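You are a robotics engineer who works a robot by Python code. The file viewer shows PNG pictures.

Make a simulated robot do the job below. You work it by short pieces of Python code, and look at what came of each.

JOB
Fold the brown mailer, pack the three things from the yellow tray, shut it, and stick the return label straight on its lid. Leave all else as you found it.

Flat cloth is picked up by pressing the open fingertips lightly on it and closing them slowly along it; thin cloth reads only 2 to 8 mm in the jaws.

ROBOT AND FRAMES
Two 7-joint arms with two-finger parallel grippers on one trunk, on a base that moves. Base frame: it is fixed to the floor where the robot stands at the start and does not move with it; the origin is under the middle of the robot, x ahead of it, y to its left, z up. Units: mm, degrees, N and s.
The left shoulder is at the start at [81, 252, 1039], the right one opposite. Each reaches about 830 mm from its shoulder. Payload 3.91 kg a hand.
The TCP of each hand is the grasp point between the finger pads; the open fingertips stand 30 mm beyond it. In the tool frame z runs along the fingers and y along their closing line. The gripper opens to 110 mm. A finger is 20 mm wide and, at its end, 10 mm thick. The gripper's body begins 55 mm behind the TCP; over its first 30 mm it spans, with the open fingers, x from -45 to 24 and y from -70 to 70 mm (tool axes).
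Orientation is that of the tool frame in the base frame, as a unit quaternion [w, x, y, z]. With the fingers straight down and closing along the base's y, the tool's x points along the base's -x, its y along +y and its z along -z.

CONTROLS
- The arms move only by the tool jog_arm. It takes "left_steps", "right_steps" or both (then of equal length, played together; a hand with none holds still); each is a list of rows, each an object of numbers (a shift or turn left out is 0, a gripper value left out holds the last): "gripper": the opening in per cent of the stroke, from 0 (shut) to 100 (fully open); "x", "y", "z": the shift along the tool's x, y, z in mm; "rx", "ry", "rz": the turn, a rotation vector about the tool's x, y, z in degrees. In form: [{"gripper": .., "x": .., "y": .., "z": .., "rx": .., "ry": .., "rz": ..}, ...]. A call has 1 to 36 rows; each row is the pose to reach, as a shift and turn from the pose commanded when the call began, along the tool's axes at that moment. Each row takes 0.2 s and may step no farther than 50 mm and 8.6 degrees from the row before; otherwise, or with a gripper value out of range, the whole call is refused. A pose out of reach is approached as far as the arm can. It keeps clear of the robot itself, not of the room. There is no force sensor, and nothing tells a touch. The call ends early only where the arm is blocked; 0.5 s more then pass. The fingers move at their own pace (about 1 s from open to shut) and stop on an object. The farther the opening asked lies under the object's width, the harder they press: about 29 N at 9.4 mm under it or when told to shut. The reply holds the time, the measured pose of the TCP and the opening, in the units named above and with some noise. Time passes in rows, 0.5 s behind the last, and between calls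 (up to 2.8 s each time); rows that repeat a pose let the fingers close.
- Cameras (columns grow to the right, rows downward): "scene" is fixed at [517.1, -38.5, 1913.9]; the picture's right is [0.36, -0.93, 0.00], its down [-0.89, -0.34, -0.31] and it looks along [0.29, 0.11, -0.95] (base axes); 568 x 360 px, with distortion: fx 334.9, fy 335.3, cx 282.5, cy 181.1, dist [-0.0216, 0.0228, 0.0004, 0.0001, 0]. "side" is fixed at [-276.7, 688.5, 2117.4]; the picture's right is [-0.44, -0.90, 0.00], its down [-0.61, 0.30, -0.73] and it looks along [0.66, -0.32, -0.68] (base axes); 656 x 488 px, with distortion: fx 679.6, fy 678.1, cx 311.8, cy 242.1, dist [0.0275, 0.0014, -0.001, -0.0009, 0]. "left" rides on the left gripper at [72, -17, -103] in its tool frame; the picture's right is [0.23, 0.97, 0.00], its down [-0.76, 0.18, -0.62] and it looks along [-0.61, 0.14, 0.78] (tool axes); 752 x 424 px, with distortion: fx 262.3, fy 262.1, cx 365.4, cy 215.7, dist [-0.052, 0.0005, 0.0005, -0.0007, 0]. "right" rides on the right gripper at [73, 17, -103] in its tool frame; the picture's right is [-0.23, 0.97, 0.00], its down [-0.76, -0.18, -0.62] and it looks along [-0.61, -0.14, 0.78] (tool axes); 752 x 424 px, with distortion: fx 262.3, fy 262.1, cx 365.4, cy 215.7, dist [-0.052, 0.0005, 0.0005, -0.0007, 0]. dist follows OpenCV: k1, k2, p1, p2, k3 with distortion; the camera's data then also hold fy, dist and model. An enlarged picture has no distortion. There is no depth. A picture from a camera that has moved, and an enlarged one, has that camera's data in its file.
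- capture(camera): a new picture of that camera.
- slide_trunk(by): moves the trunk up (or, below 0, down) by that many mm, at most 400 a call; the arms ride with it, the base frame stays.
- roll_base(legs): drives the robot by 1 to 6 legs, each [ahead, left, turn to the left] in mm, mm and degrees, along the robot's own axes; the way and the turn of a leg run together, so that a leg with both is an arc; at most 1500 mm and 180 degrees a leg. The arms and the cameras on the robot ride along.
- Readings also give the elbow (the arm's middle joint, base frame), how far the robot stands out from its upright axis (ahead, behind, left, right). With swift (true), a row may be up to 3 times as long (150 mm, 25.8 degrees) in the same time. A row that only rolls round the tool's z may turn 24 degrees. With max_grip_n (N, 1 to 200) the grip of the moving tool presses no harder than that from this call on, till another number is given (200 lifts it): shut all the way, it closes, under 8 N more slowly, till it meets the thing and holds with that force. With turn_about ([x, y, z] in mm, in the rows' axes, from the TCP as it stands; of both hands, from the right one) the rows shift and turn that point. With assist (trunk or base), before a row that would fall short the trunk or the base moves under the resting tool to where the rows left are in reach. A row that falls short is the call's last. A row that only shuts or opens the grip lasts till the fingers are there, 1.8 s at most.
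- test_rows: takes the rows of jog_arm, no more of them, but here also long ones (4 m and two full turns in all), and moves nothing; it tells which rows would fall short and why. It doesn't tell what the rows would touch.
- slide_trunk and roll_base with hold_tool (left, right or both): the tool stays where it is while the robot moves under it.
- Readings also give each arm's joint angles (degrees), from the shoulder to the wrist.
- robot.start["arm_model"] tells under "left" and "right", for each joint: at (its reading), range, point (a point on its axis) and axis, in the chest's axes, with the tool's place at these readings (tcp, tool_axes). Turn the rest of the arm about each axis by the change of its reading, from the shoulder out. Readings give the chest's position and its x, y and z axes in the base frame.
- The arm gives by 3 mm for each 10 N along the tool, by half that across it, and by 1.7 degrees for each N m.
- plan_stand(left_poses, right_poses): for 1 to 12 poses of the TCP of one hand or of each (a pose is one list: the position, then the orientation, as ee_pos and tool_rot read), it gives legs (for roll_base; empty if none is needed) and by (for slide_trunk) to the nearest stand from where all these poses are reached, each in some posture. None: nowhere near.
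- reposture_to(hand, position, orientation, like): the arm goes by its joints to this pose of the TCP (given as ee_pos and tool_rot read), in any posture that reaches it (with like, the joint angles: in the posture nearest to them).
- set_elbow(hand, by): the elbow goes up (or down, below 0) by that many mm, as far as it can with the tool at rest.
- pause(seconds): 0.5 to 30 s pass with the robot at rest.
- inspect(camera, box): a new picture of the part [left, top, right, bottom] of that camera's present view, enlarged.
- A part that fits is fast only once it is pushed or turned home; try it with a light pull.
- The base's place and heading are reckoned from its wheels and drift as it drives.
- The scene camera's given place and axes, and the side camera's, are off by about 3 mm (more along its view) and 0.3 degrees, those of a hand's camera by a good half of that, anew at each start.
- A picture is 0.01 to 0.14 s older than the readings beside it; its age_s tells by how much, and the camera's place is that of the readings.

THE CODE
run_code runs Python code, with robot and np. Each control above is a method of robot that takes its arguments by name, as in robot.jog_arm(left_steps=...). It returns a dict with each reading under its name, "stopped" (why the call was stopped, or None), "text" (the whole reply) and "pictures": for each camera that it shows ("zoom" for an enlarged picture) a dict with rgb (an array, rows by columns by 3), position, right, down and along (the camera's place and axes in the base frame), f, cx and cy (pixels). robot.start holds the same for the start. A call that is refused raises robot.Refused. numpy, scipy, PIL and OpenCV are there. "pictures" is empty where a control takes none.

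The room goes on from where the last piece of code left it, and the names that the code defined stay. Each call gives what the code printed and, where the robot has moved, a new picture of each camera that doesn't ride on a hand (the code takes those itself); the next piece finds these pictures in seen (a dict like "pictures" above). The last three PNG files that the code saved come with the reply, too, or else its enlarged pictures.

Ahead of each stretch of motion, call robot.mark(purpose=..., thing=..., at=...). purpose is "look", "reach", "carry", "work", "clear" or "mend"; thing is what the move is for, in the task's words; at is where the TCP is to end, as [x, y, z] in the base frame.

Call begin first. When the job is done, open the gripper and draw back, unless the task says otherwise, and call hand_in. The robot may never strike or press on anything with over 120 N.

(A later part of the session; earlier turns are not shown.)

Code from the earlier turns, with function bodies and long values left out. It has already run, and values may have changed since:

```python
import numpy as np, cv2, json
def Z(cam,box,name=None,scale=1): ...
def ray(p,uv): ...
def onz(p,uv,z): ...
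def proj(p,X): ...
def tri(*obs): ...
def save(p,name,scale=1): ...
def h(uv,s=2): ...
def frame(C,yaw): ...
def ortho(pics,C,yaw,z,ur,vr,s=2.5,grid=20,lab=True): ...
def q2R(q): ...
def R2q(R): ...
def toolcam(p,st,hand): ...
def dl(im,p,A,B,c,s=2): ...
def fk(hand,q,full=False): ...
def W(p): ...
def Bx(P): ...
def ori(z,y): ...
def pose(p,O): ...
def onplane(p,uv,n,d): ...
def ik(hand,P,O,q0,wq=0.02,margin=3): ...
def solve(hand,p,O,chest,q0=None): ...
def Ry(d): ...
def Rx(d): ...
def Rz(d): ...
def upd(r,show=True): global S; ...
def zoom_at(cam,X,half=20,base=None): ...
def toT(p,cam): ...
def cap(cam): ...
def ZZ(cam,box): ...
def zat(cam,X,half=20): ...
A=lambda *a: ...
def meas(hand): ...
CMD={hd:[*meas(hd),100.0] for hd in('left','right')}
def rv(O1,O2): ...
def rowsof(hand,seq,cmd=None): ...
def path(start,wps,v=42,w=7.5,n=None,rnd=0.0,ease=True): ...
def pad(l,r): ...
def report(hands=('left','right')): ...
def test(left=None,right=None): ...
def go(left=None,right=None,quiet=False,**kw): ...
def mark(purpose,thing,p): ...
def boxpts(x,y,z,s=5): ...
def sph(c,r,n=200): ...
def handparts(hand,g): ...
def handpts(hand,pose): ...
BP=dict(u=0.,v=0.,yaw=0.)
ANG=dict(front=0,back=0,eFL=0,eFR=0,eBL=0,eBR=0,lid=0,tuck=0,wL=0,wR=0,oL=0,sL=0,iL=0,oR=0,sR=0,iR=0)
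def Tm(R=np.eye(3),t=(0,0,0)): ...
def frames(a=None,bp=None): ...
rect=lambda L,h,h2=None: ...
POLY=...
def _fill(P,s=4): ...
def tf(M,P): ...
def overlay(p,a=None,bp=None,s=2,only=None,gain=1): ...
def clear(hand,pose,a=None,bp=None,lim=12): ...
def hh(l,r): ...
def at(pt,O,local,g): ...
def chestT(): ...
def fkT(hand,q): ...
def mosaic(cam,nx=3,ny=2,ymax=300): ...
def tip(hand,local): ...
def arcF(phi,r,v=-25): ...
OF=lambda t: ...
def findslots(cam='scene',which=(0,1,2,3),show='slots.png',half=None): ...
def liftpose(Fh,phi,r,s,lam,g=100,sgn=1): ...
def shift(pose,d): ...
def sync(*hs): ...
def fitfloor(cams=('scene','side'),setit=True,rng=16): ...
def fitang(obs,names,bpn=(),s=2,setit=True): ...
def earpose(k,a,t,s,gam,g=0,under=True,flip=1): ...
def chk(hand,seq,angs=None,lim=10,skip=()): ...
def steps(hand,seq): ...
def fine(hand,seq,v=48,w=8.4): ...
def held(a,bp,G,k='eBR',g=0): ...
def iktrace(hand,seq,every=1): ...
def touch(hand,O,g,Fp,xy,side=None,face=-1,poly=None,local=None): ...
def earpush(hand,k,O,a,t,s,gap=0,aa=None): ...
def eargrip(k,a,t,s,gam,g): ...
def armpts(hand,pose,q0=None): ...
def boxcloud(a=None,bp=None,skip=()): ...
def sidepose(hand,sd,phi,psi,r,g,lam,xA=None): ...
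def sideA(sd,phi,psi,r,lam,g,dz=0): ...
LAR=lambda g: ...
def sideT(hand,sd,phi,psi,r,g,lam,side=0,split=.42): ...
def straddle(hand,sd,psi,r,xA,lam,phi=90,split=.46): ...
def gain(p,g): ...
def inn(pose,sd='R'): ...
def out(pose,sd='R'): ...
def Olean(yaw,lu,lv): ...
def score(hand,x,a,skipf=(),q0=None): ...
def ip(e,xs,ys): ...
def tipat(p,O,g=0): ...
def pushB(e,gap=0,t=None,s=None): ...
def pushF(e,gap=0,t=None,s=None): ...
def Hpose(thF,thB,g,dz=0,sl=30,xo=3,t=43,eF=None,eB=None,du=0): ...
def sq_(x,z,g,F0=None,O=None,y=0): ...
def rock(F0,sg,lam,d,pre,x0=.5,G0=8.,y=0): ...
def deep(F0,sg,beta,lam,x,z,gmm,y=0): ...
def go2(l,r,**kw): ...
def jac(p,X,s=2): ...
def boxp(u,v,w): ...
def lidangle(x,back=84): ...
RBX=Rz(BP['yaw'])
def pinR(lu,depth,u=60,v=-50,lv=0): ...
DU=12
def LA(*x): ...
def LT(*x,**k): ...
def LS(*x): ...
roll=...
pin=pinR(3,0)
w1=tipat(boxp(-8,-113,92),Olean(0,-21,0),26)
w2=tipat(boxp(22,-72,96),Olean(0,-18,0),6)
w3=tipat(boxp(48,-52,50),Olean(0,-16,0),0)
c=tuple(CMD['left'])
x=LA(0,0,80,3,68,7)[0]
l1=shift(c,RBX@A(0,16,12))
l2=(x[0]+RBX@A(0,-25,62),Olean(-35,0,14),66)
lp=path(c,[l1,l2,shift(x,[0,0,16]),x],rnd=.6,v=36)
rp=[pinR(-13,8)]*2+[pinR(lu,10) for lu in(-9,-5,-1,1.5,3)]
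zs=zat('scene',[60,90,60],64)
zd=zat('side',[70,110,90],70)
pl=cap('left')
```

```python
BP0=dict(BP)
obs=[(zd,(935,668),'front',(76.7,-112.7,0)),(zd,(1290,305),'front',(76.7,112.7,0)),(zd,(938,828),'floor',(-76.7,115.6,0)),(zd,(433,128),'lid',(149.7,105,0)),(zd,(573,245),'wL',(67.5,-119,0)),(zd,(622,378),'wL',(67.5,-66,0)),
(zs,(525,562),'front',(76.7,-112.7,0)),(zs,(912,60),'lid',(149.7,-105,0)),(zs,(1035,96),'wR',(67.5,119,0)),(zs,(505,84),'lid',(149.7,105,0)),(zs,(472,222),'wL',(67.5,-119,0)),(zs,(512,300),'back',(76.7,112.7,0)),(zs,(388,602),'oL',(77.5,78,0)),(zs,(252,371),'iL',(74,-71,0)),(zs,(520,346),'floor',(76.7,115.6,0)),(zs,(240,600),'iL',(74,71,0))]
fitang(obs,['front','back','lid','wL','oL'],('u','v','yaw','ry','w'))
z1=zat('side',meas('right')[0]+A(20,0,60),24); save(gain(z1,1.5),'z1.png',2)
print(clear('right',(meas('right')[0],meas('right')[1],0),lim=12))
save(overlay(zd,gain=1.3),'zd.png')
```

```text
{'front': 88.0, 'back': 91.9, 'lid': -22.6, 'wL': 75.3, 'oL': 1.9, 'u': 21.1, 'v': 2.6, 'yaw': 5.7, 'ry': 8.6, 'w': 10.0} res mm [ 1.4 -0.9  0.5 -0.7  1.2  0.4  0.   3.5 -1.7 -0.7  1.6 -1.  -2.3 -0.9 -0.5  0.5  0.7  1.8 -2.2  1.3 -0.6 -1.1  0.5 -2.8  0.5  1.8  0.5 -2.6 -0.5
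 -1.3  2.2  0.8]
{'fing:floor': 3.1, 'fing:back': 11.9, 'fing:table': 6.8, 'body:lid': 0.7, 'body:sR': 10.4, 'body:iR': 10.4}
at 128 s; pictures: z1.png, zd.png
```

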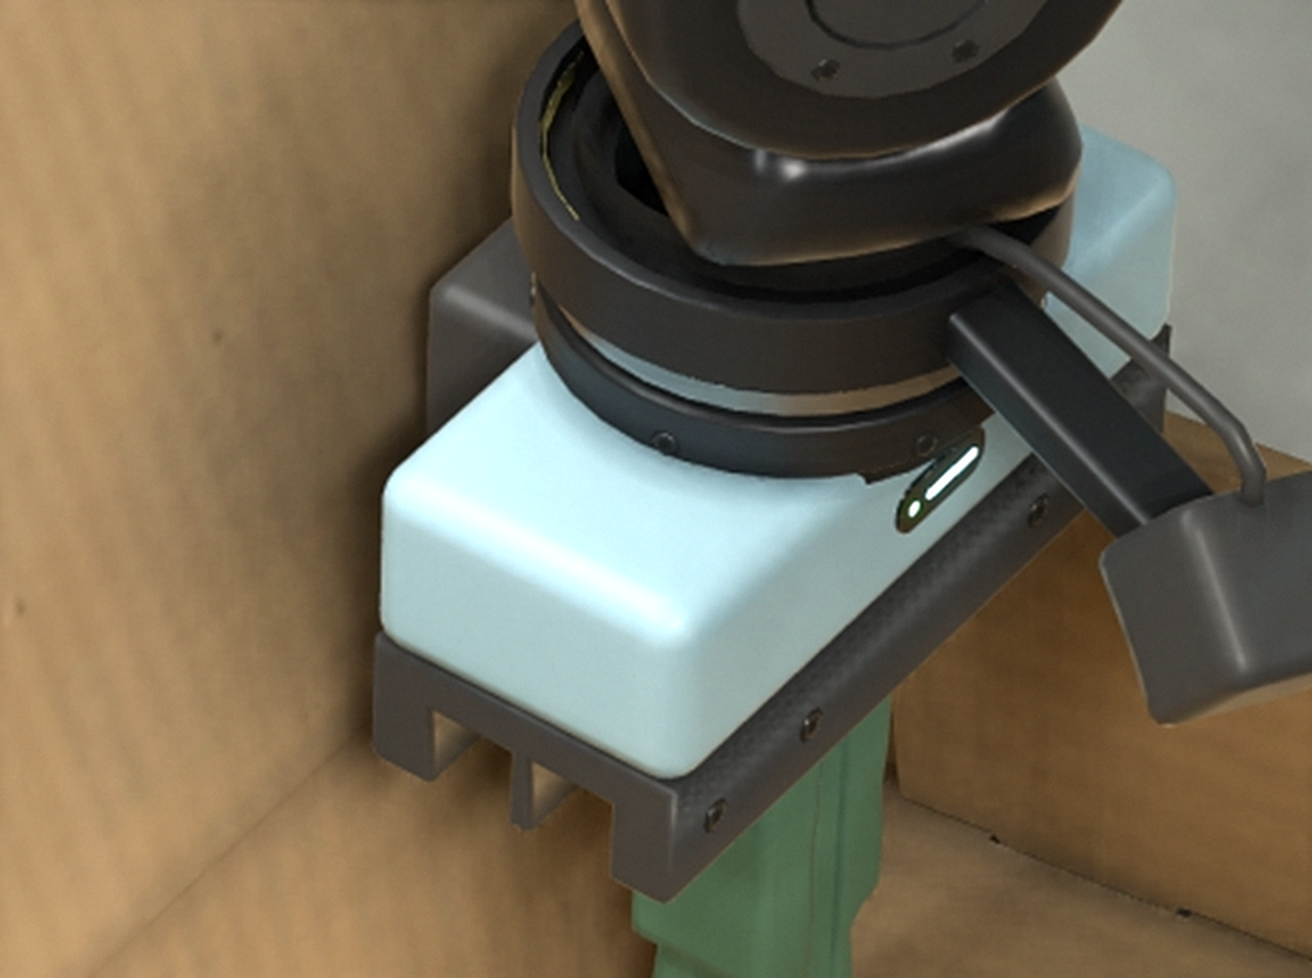

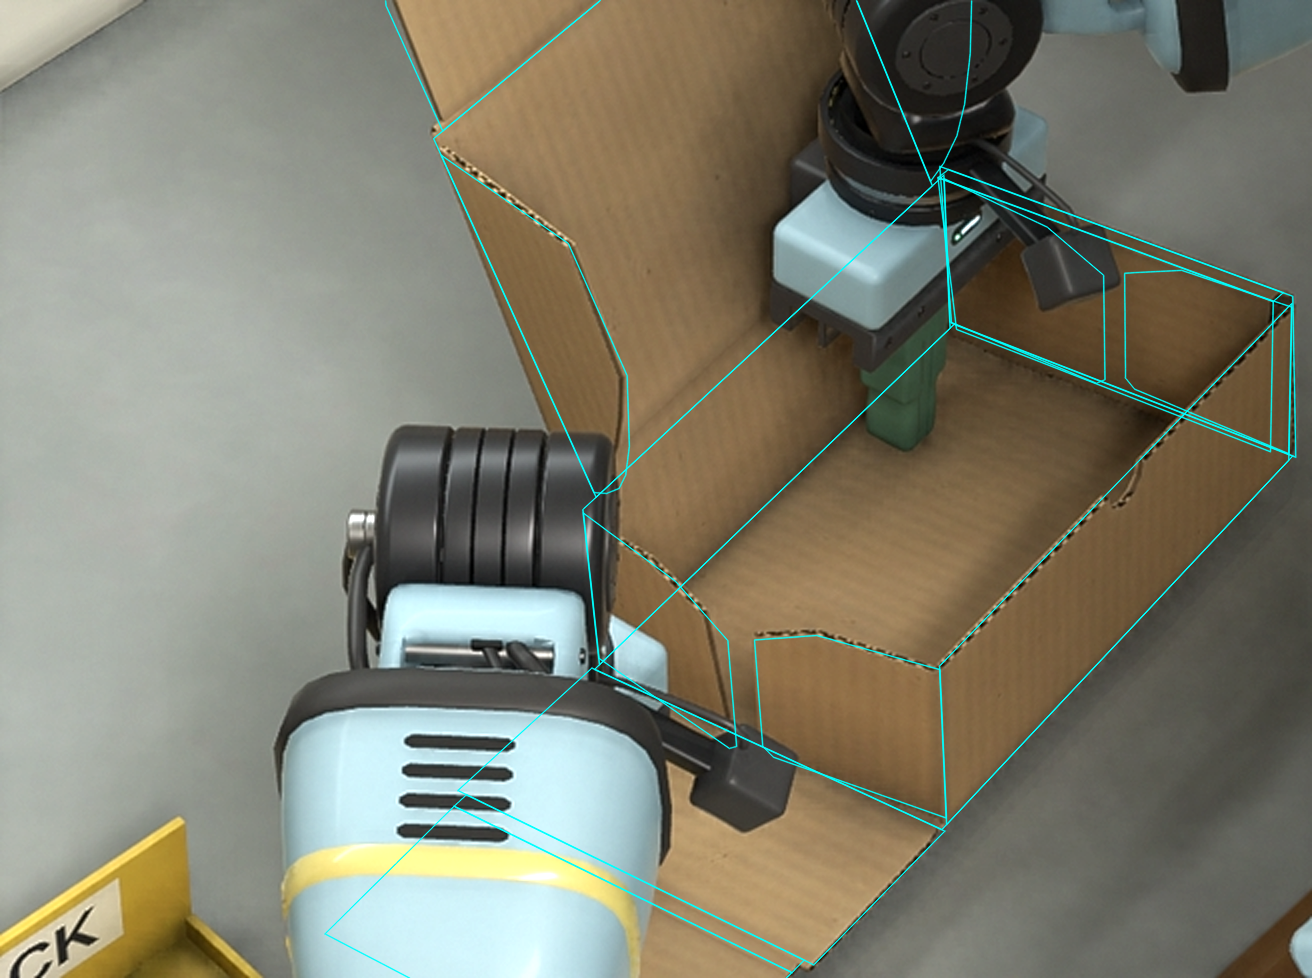

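```python
BP.update(BP0); RBX=Rz(BP['yaw'])
pin=pinR(-4,10,2,-22,-14)
rp=[pinR(-1,9),pinR(-6,7),pinR(-11,3),pinR(-12,-7,54,-47,-3),pinR(-9,-12,28,-34,-9),pinR(-5,-7,6,-24,-13),pinR(-4,2,2,-22,-14),pin]
print(steps('right',rp)); ANG.update(back=89,lid=-10,front=88,oL=0,wL=76); chk('right',rp[3:],lim=10)
mark('mend','floor of the mailer',pin[0]); go(None,rp); report(['left'])
zs=zat('scene',[50,90,60],64); zd=zat('side',[60,110,90],80); pl=cap('left')
save(overlay(zs,gain=1.4),'zs.png'); save(overlay(zd,gain=1.3),'zd.png'); save(overlay(pl,gain=1.2),'l.png')
```

```text
('max step', np.float64(26.9), np.float64(6.7))
   0 {'fing:floor': 8.4, 'fing:table': 9.5, 'body:lid': 9.0, 'body:sR': 9.1, 'body:iR': 9.1}
   2 {'fing:floor': 8.5, 'fing:table': 9.5}
   3 {'fing:floor': 0.5, 'fing:table': 0.5}
   4 {'fing:floor': 0.5, 'fing:table': -7.5}
TXT: ["right joints allow a turn about the tool's z of: [110.0, -230.0]"]
right at [ 18.4 -23.3  29.8] err [-0.4  1.5  7.7] rot [-0.1  0.1 -0.1] open 0.2 q [100.  26. -96.  96.  80. -66.  64.] elb [-116. -346.  271.]
left at [  5.9 250.8  35.8] err [-1.2  2.  -0.6] rot [-0.2  0.3 -0.3] open 73.6 q [  71.   41.  -54.  104.   62. -100.   56.] elb [-206.  478.  176.]
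at 130 s; pictures: scene, side, zs.png, zd.png, l.png
```

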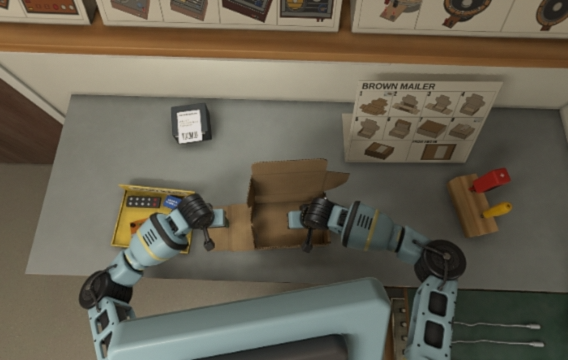

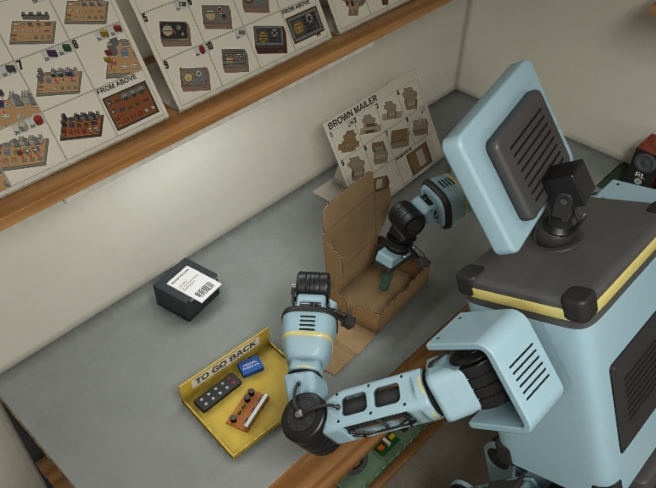

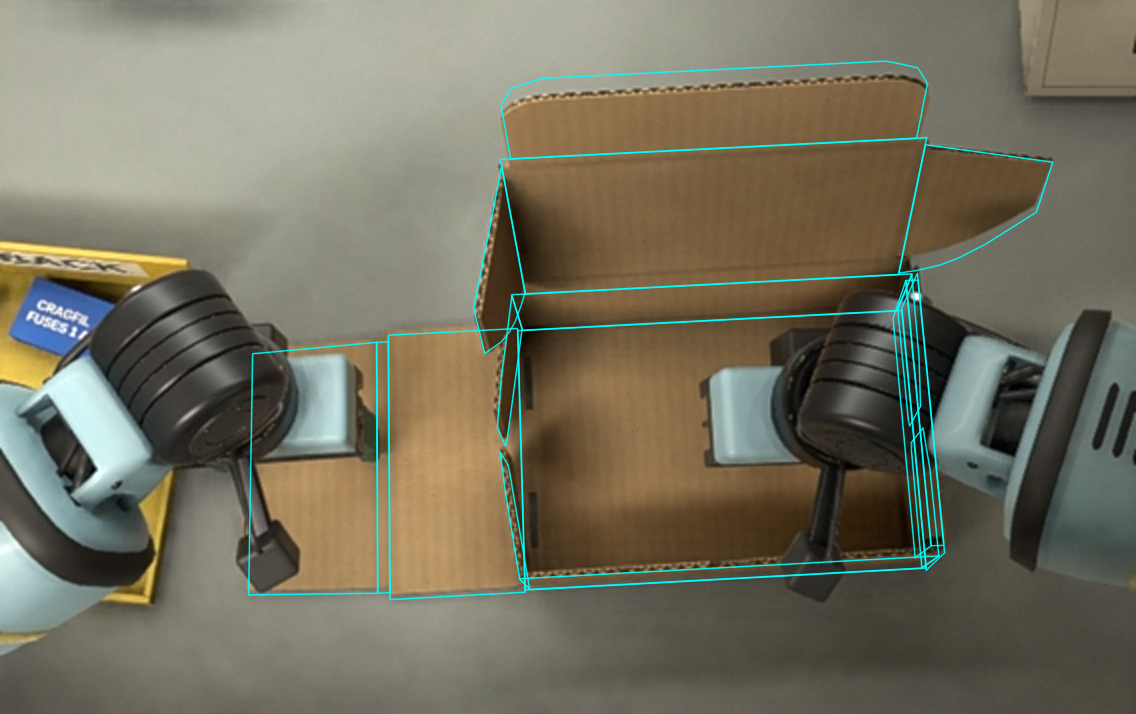

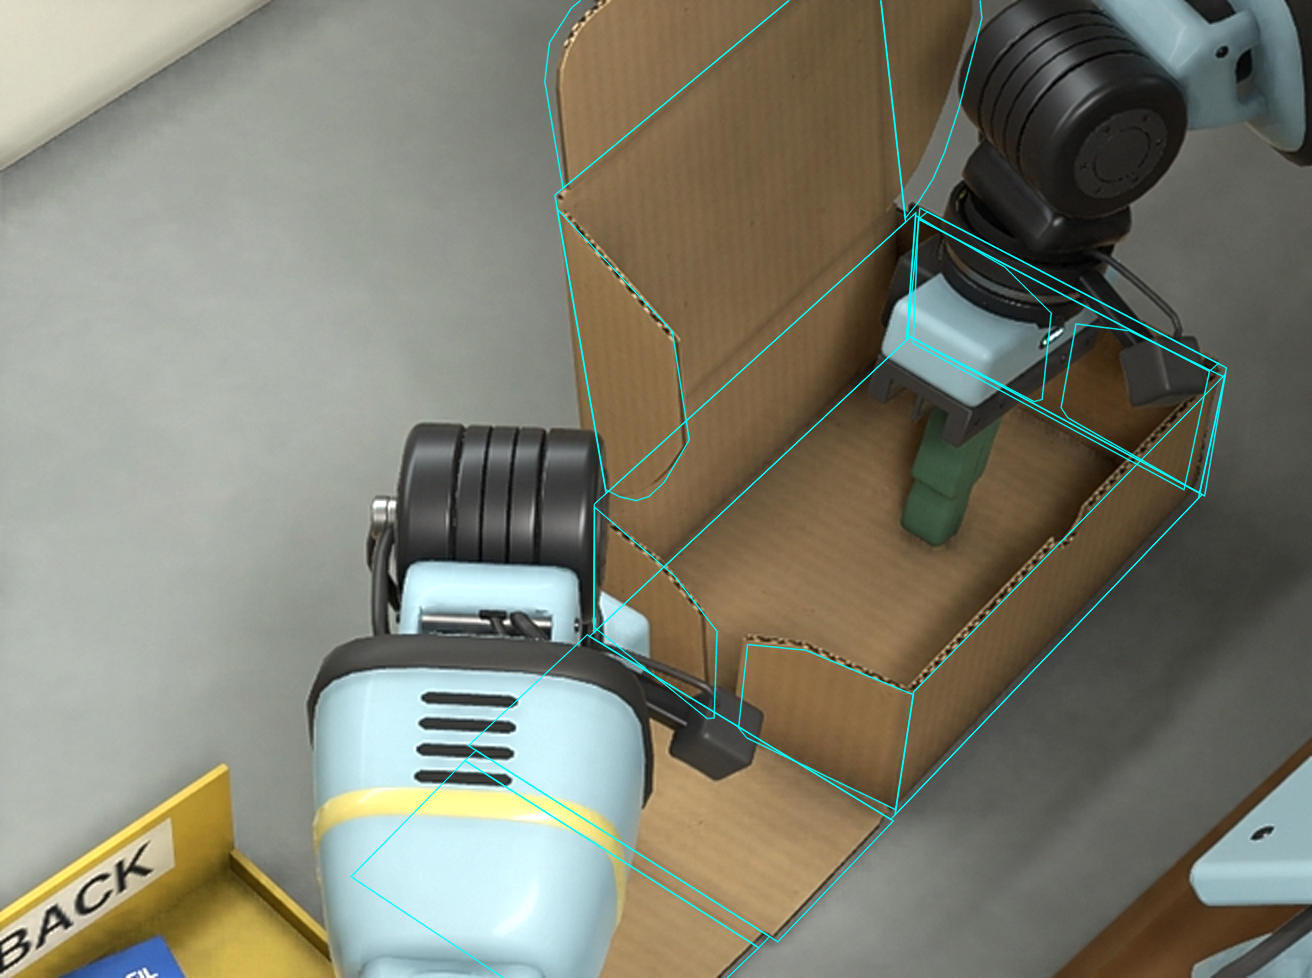

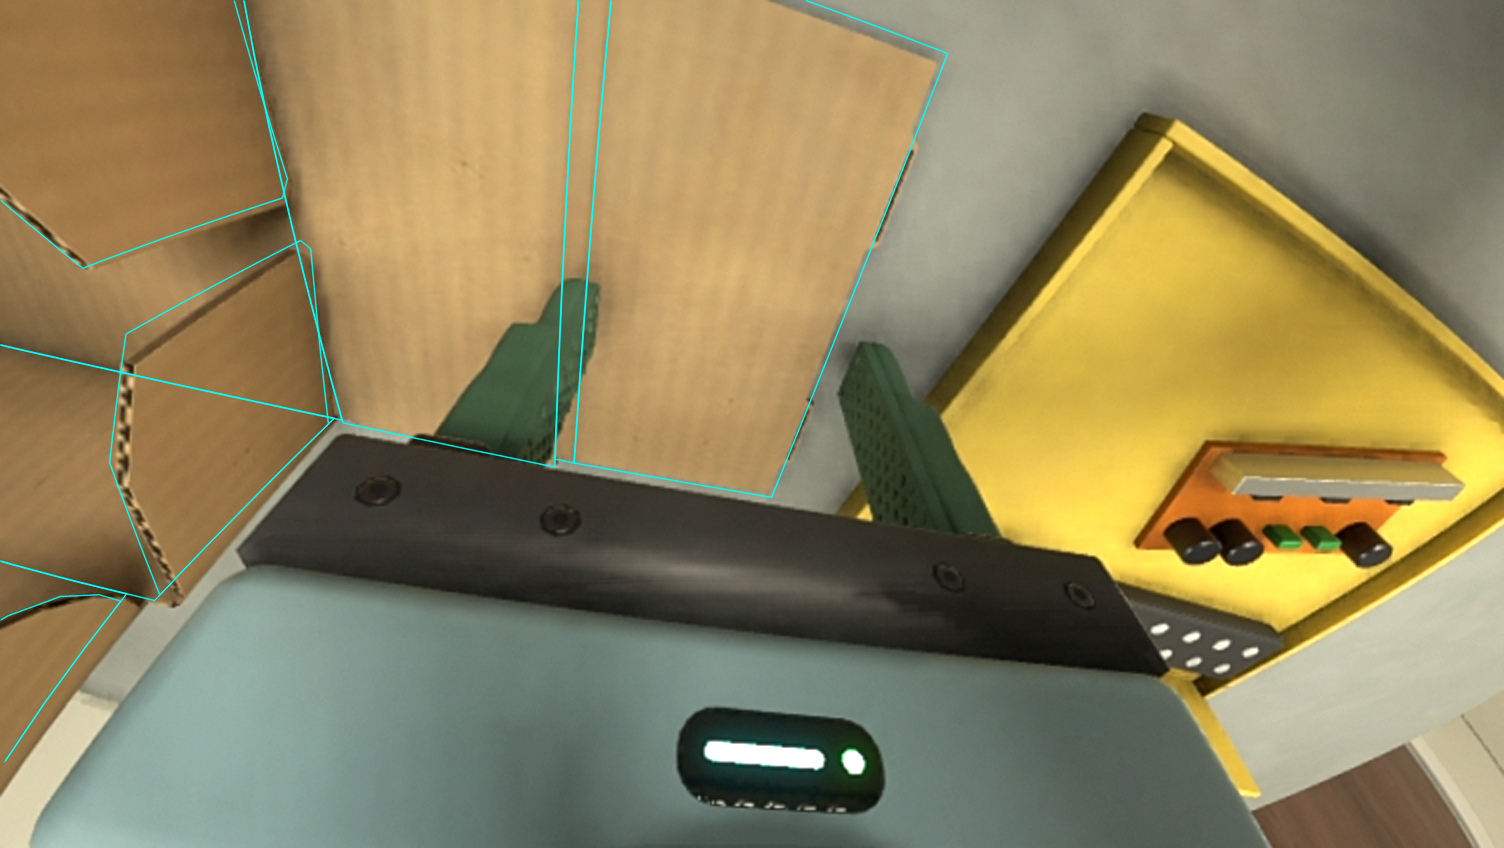

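```python
z1=zat('scene',boxp(70,170,30),30); z2=zat('scene',boxp(-60,150,30),30)
save(overlay(z1,gain=1.5),'z1.png'); save(overlay(z2,gain=1.5),'z2.png')
z3=zat('scene',boxp(90,-90,100),30); save(overlay(z3,gain=1.5),'z3.png')
```

```text
at 130 s; pictures: z1.png, z2.png, z3.png
```

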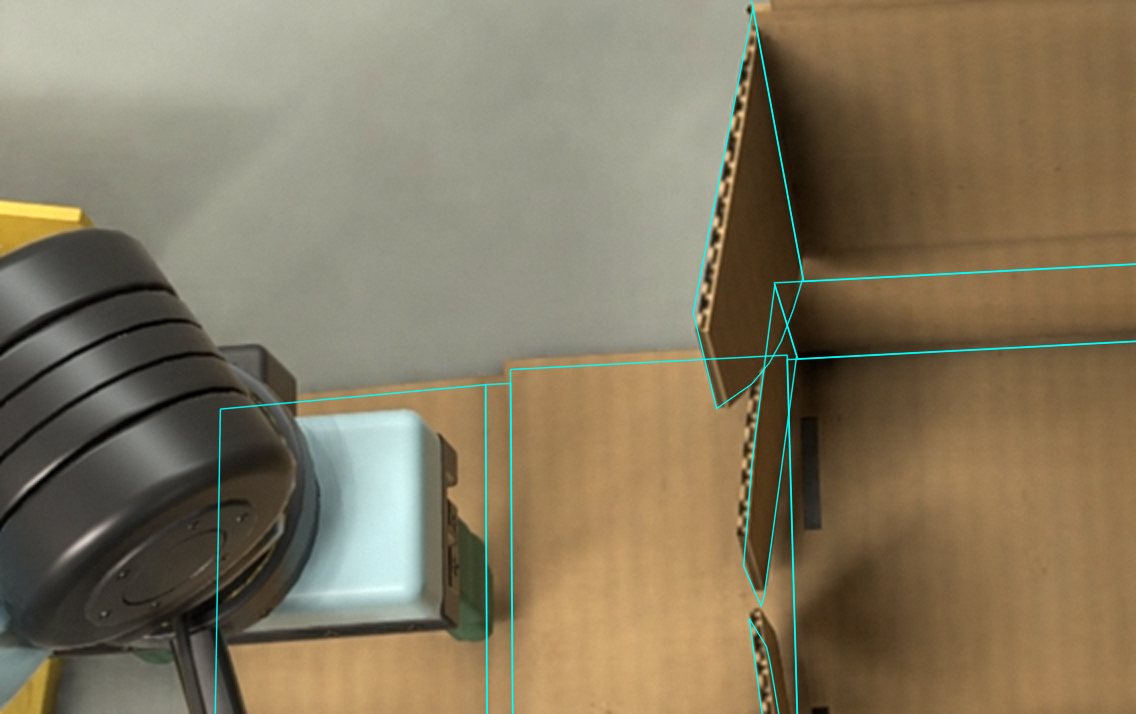

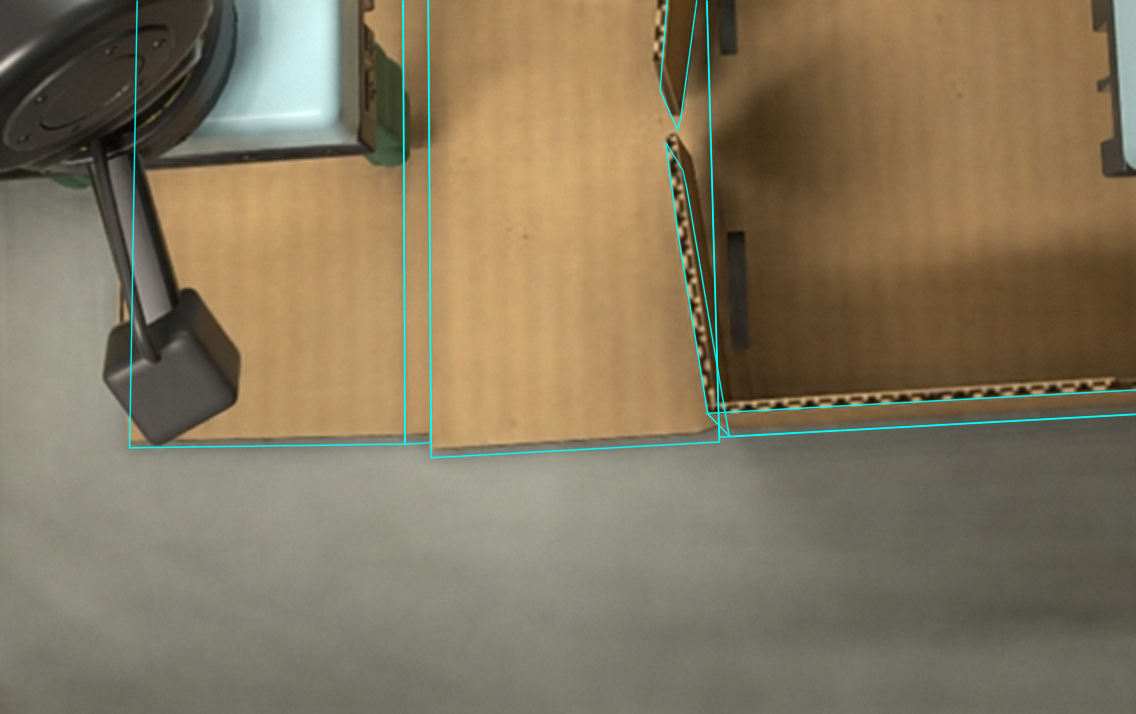

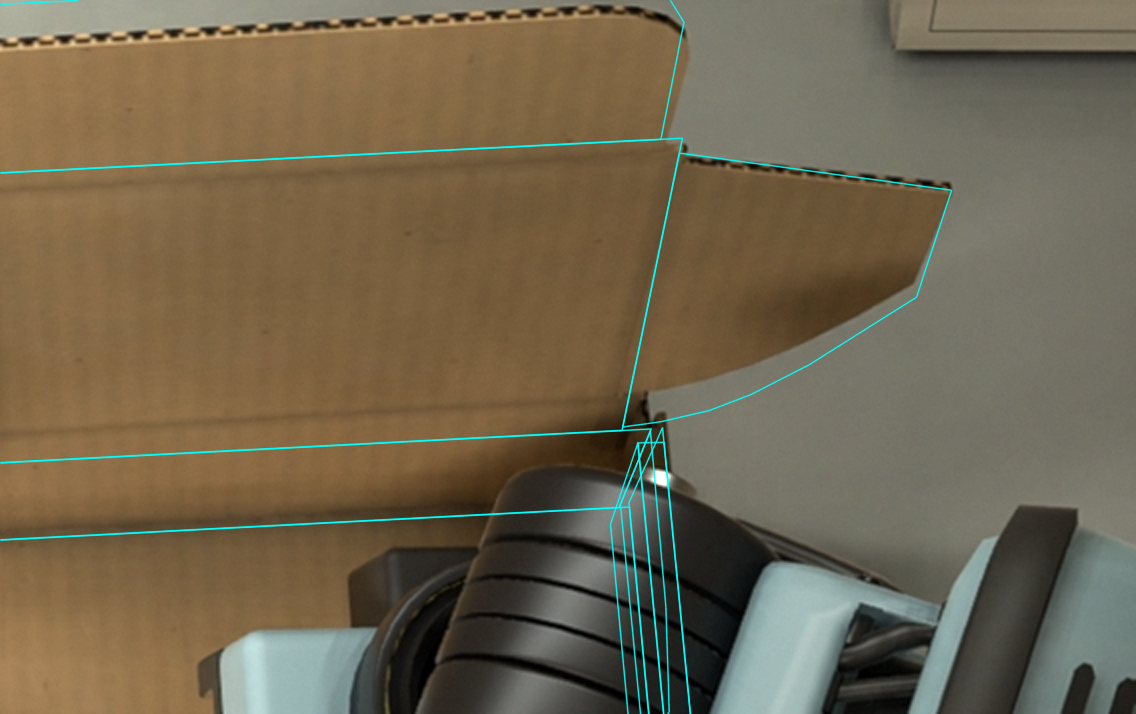

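```python
fitang([(z1,(506,361),'oL',(77.5,-78,0)),(z2,(432,449),'oL',(77.5,78,0)),(z2,(133,440),'iL',(74,71,0)),(z2,(712,407),'front',(76.7,-112.7,0)),(z3,(661,413),'oR',(77.5,78,0)),(z3,(645,393),'back',(76.7,-112.7,0)),(z3,(685,145),'lid',(149.7,-105,0)),(z1,(750,8),'lid',(149.7,105,0)),(z1,(699,327),'wL',(67.5,-119,0)),(z1,(725,406),'wL',(67.5,-66,0))],['front','back','lid','wL'],('u','v','yaw'))
RBX=Rz(BP['yaw']); DU=-6
sync('left')
rp=[LA(0,0,80,3,68,5)[0],LA(0,0,78,3,68,0)[0],LA(0,0,77.5,3,68,-2.3)[0]]
print(steps('left',rp))
mark('reach','left side wall of the mailer',rp[-1][0]); go(rp,None)
LAL=lambda g:[0,g*.55,30]
print(tf(np.linalg.inv(frames()['iL']),tip('left',LAL(68))).round(1), tip('left',LAL(68)).round(1))
zl=zat('left',tip('left',LAL(68)),45); save(overlay(zl),'l.png')
```

```text
{'front': 87.0, 'back': 84.7, 'lid': -0.9, 'wL': 77.0, 'u': 19.8, 'v': 4.3, 'yaw': 5.3} res mm [ 1.   0.1  0.5 -0.1 -0.2  0.2 -0.5  0.  -0.3 -0.2  0.4  0.  -0.5  0.3 -0.4 -0.2  0.4  0.1 -0.3 -0.2]
('max step', np.float64(15.3), np.float64(0.4))
TXT: ["left joints allow a turn about the tool's z of: [240.0, -120.0]"]
left at [ -8.1 242.5  28.4] err [ 0.6 -2.   1.3] rot [-0.3  0.   0.2] open 73.6 q [  69.   41.  -54.  107.   61. -100.   58.] elb [-209.  479.  172.]
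[75.6  5.5 -2.1] [-11.3 278.3  -3.3]
at 131 s; pictures: scene, side, l.png
```

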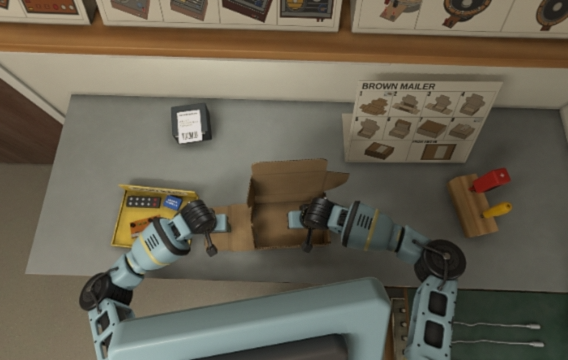

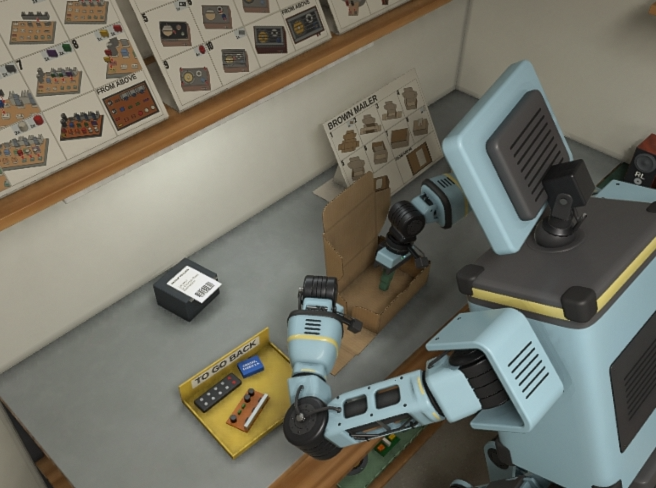

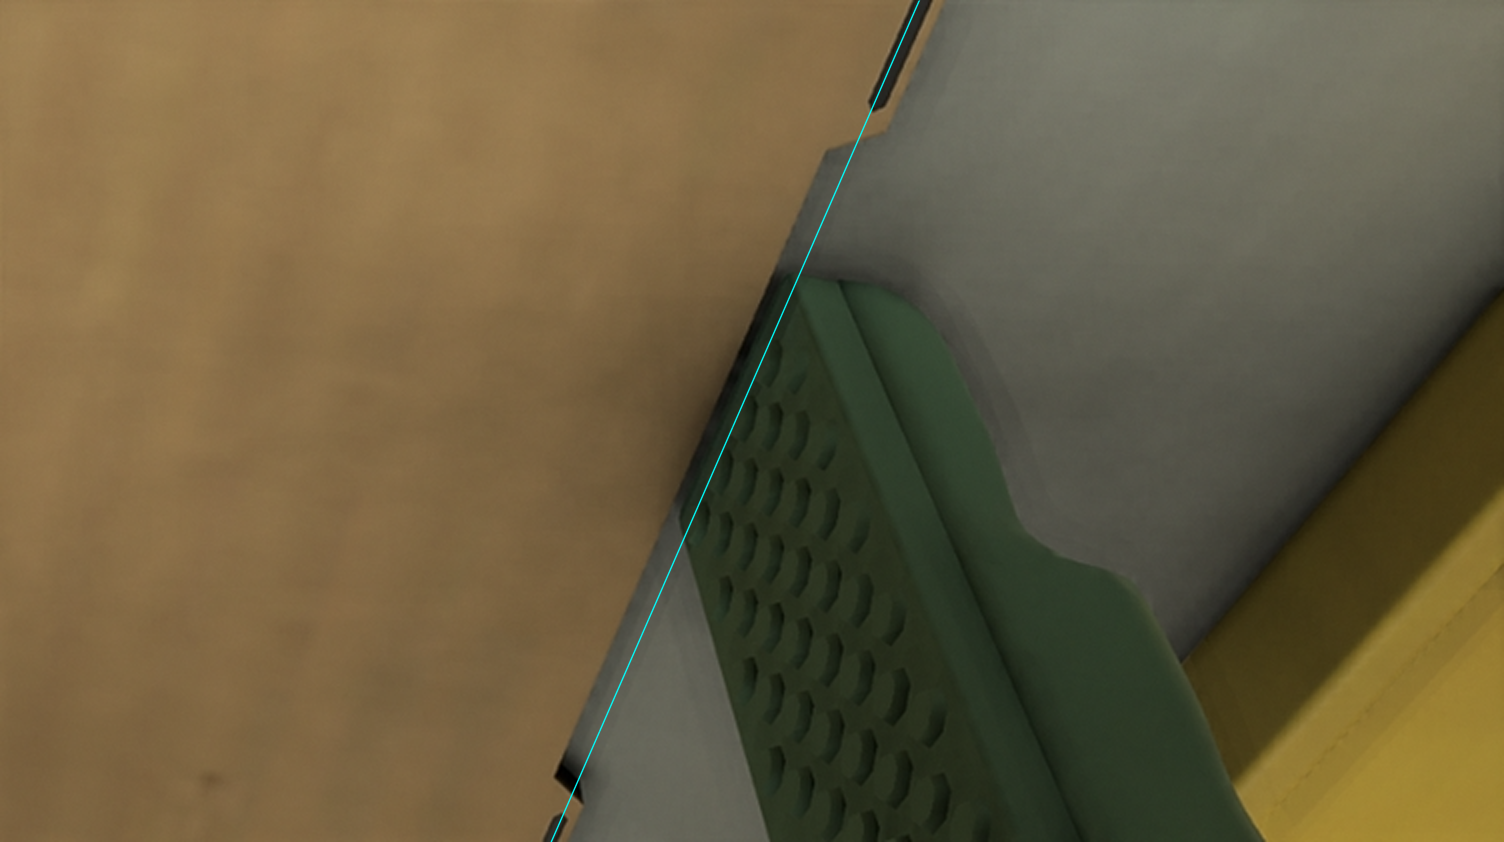

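```python
r_=70.7
lp=[LA(0,0,74,3,68,-1.4)[0],LA(0,0,r_,3,68,-1.2)[0],LA(0,0,r_,3,68,-1.0)[0]]
L=[LA(*x) for x in((.3,1.5,r_,3,68),(1.5,5,r_,3,68),(4,11,r_,3,68),(9,17,r_,5,68),(16,22,r_,9,68),(24,25,r_,14,68),(32,28,r_,19,68))]
lp+=[x for x,a in L]; print(steps('left',lp)); chk('left',[x for x,a in L],[a for x,a in L],15,('fing:iL',))
mark('work','left side wall of the mailer',lp[-1][0]); go(lp,None); report(['right'])
ANG.update(L[-1][1])
pl=cap('left'); save(overlay(pl,gain=1.3),'l.png')
zs=zat('scene',[30,130,60],50); save(overlay(zs,gain=1.4),'zs.png')
```

```text
('max step', np.float64(26.5), np.float64(5.0))
   0 {'fing:oL': 5.2, 'fing:sL': 5.0, 'fing:table': 2.2}
   1 {'fing:oL': 11.4, 'fing:sL': 11.0, 'fing:table': 10.0}
TXT: ["left joints allow a turn about the tool's z of: [230.0, -110.0]"]
left at [ -3.1 198.2 148.5] err [ 1.4 -1.7  2.5] rot [-0.2  0.1  0.1] open 73.6 q [ 77.  40. -46. 112.  79. -98.  64.] elb [-187.  478.  202.]
right at [ 18.5 -23.3  29.8] err [-0.4  1.5  7.7] rot [-0.   0.2  0.1] open 0.2 q [100.  26. -96.  95.  80. -66.  64.] elb [-116. -346.  271.]
at 133 s; pictures: scene, side, l.png, zs.png
```

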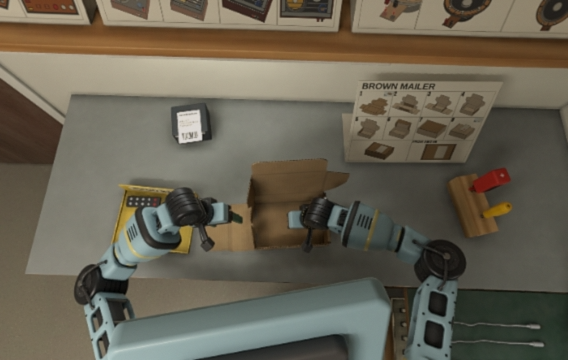

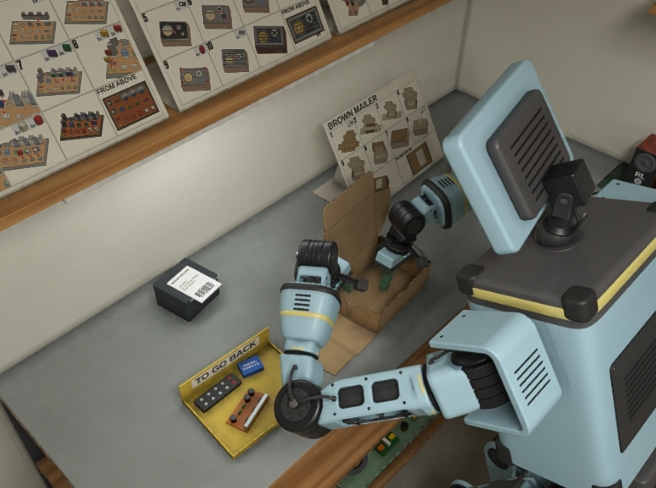

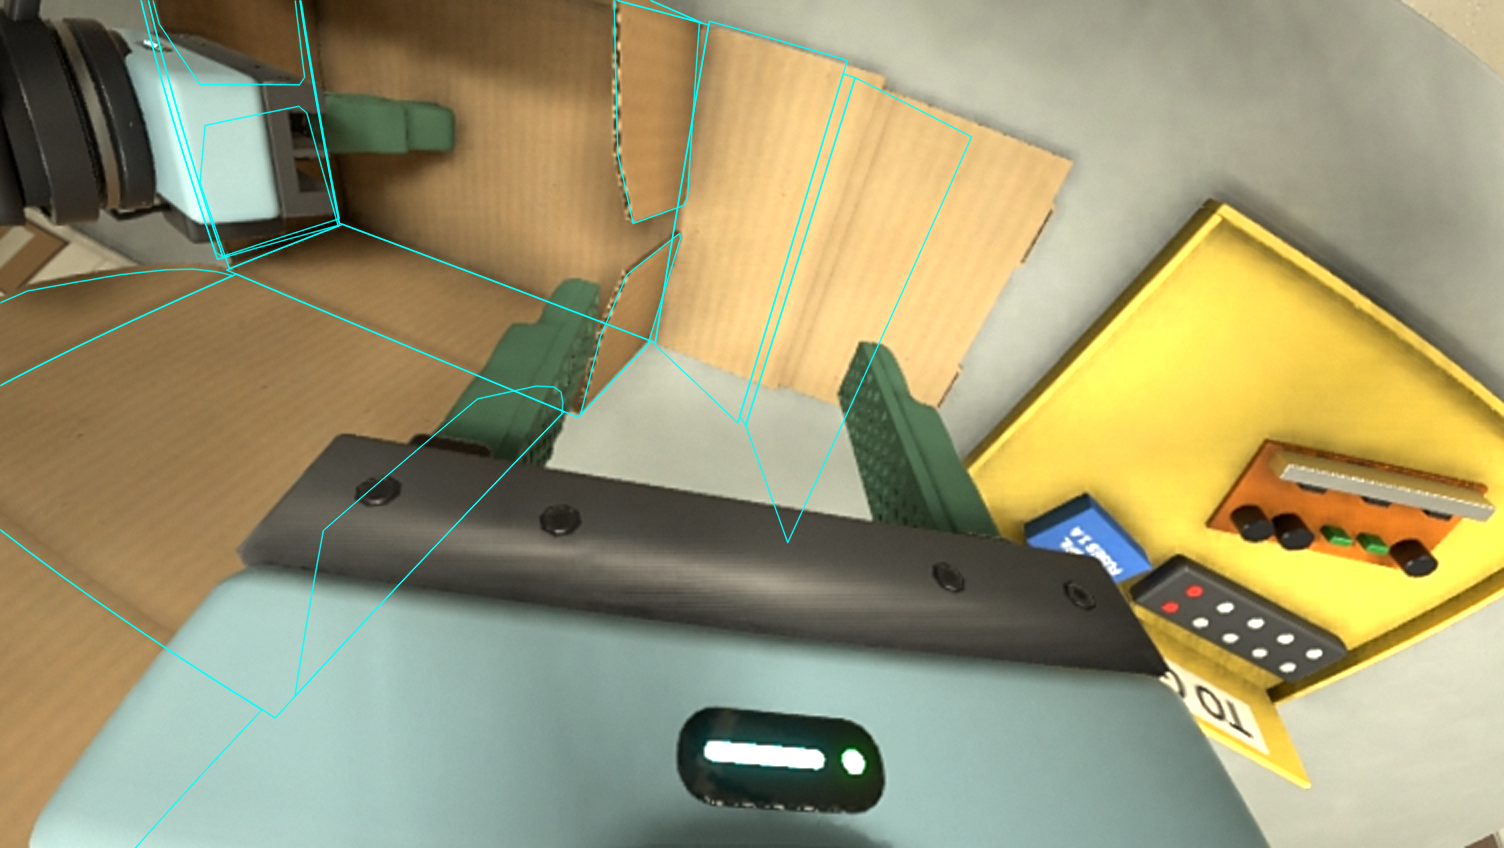

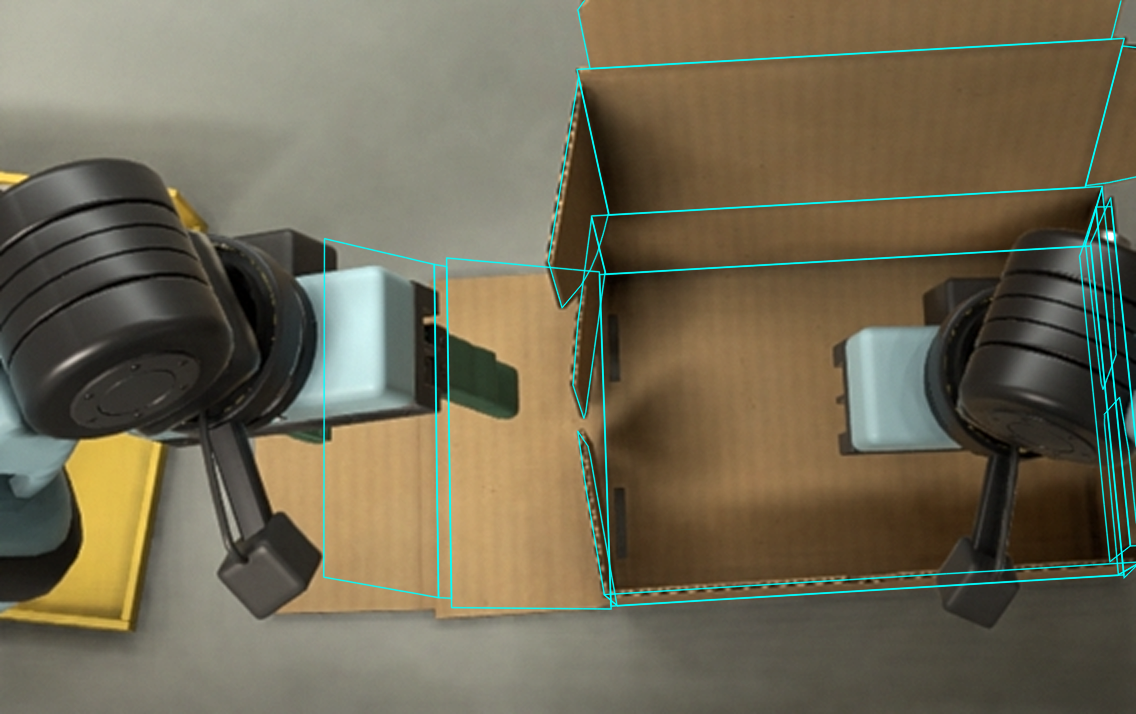

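```python
ANG.update(oL=0,sL=0,iL=0)
zl=zat('left',boxp(-20,250,0),60); save(overlay(zl),'l.png')
zd=zat('side',boxp(-60,230,0),34); save(overlay(zd,gain=1.3),'zd.png')
```

```text
at 133 s; pictures: l.png, zd.png
```

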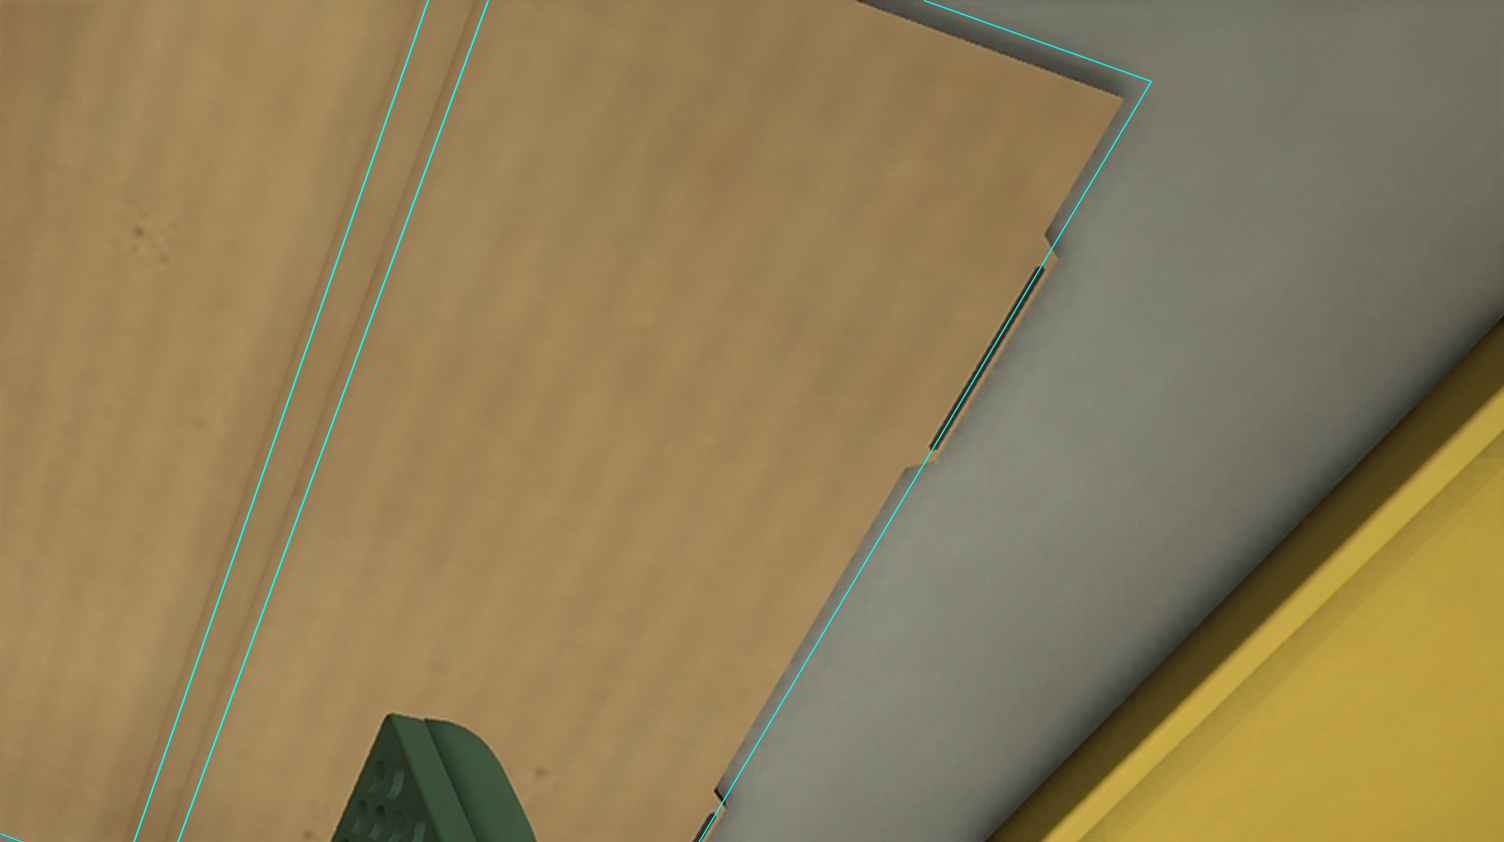

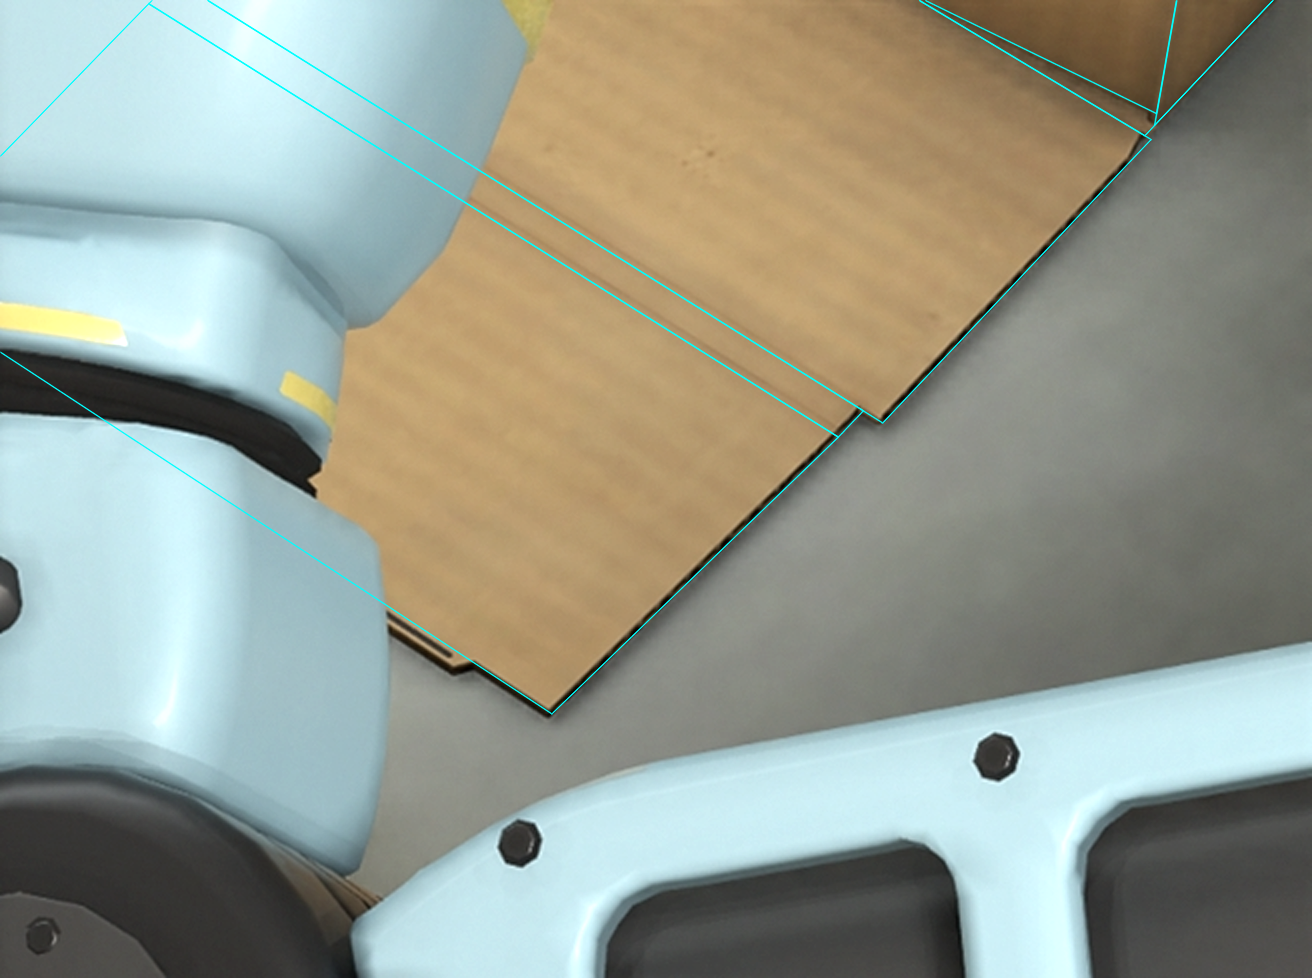

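```python
x=LA(0,0,81,3,68,6)[0]
lp=path(CMD['left'],[shift(x,RBX@A(0,-4,26)),x],rnd=.5,v=40)+[LA(0,0,80,3,68,-1)[0],LA(0,0,79.5,3,68,-6)[0]]
chk('left',lp[:-2],lim=8)
mark('mend','left side wall of the mailer',lp[-1][0]); go(lp,None)
print(tf(np.linalg.inv(frames()['iL']),tip('left',LAL(67))).round(1), tip('left',LAL(67)).round(1))
zl=zat('left',tip('left',LAL(68)),45); save(overlay(zl),'l.png')
```

```text
4 {'fing:table': 5.5}
TXT: ["left joints allow a turn about the tool's z of: [240.0, -120.0]"]
left at [ -8.7 244.6  28.7] err [ 0.2 -1.8  5.3] rot [-0.4 -0.1 -0. ] open 73.7 q [ 72.  42. -58. 107.  63. -97.  60.] elb [-208.  484.  181.]
[77.3  5.9 -1.7] [-11.9 279.9  -2.9]
at 135 s; pictures: scene, side, l.png
```

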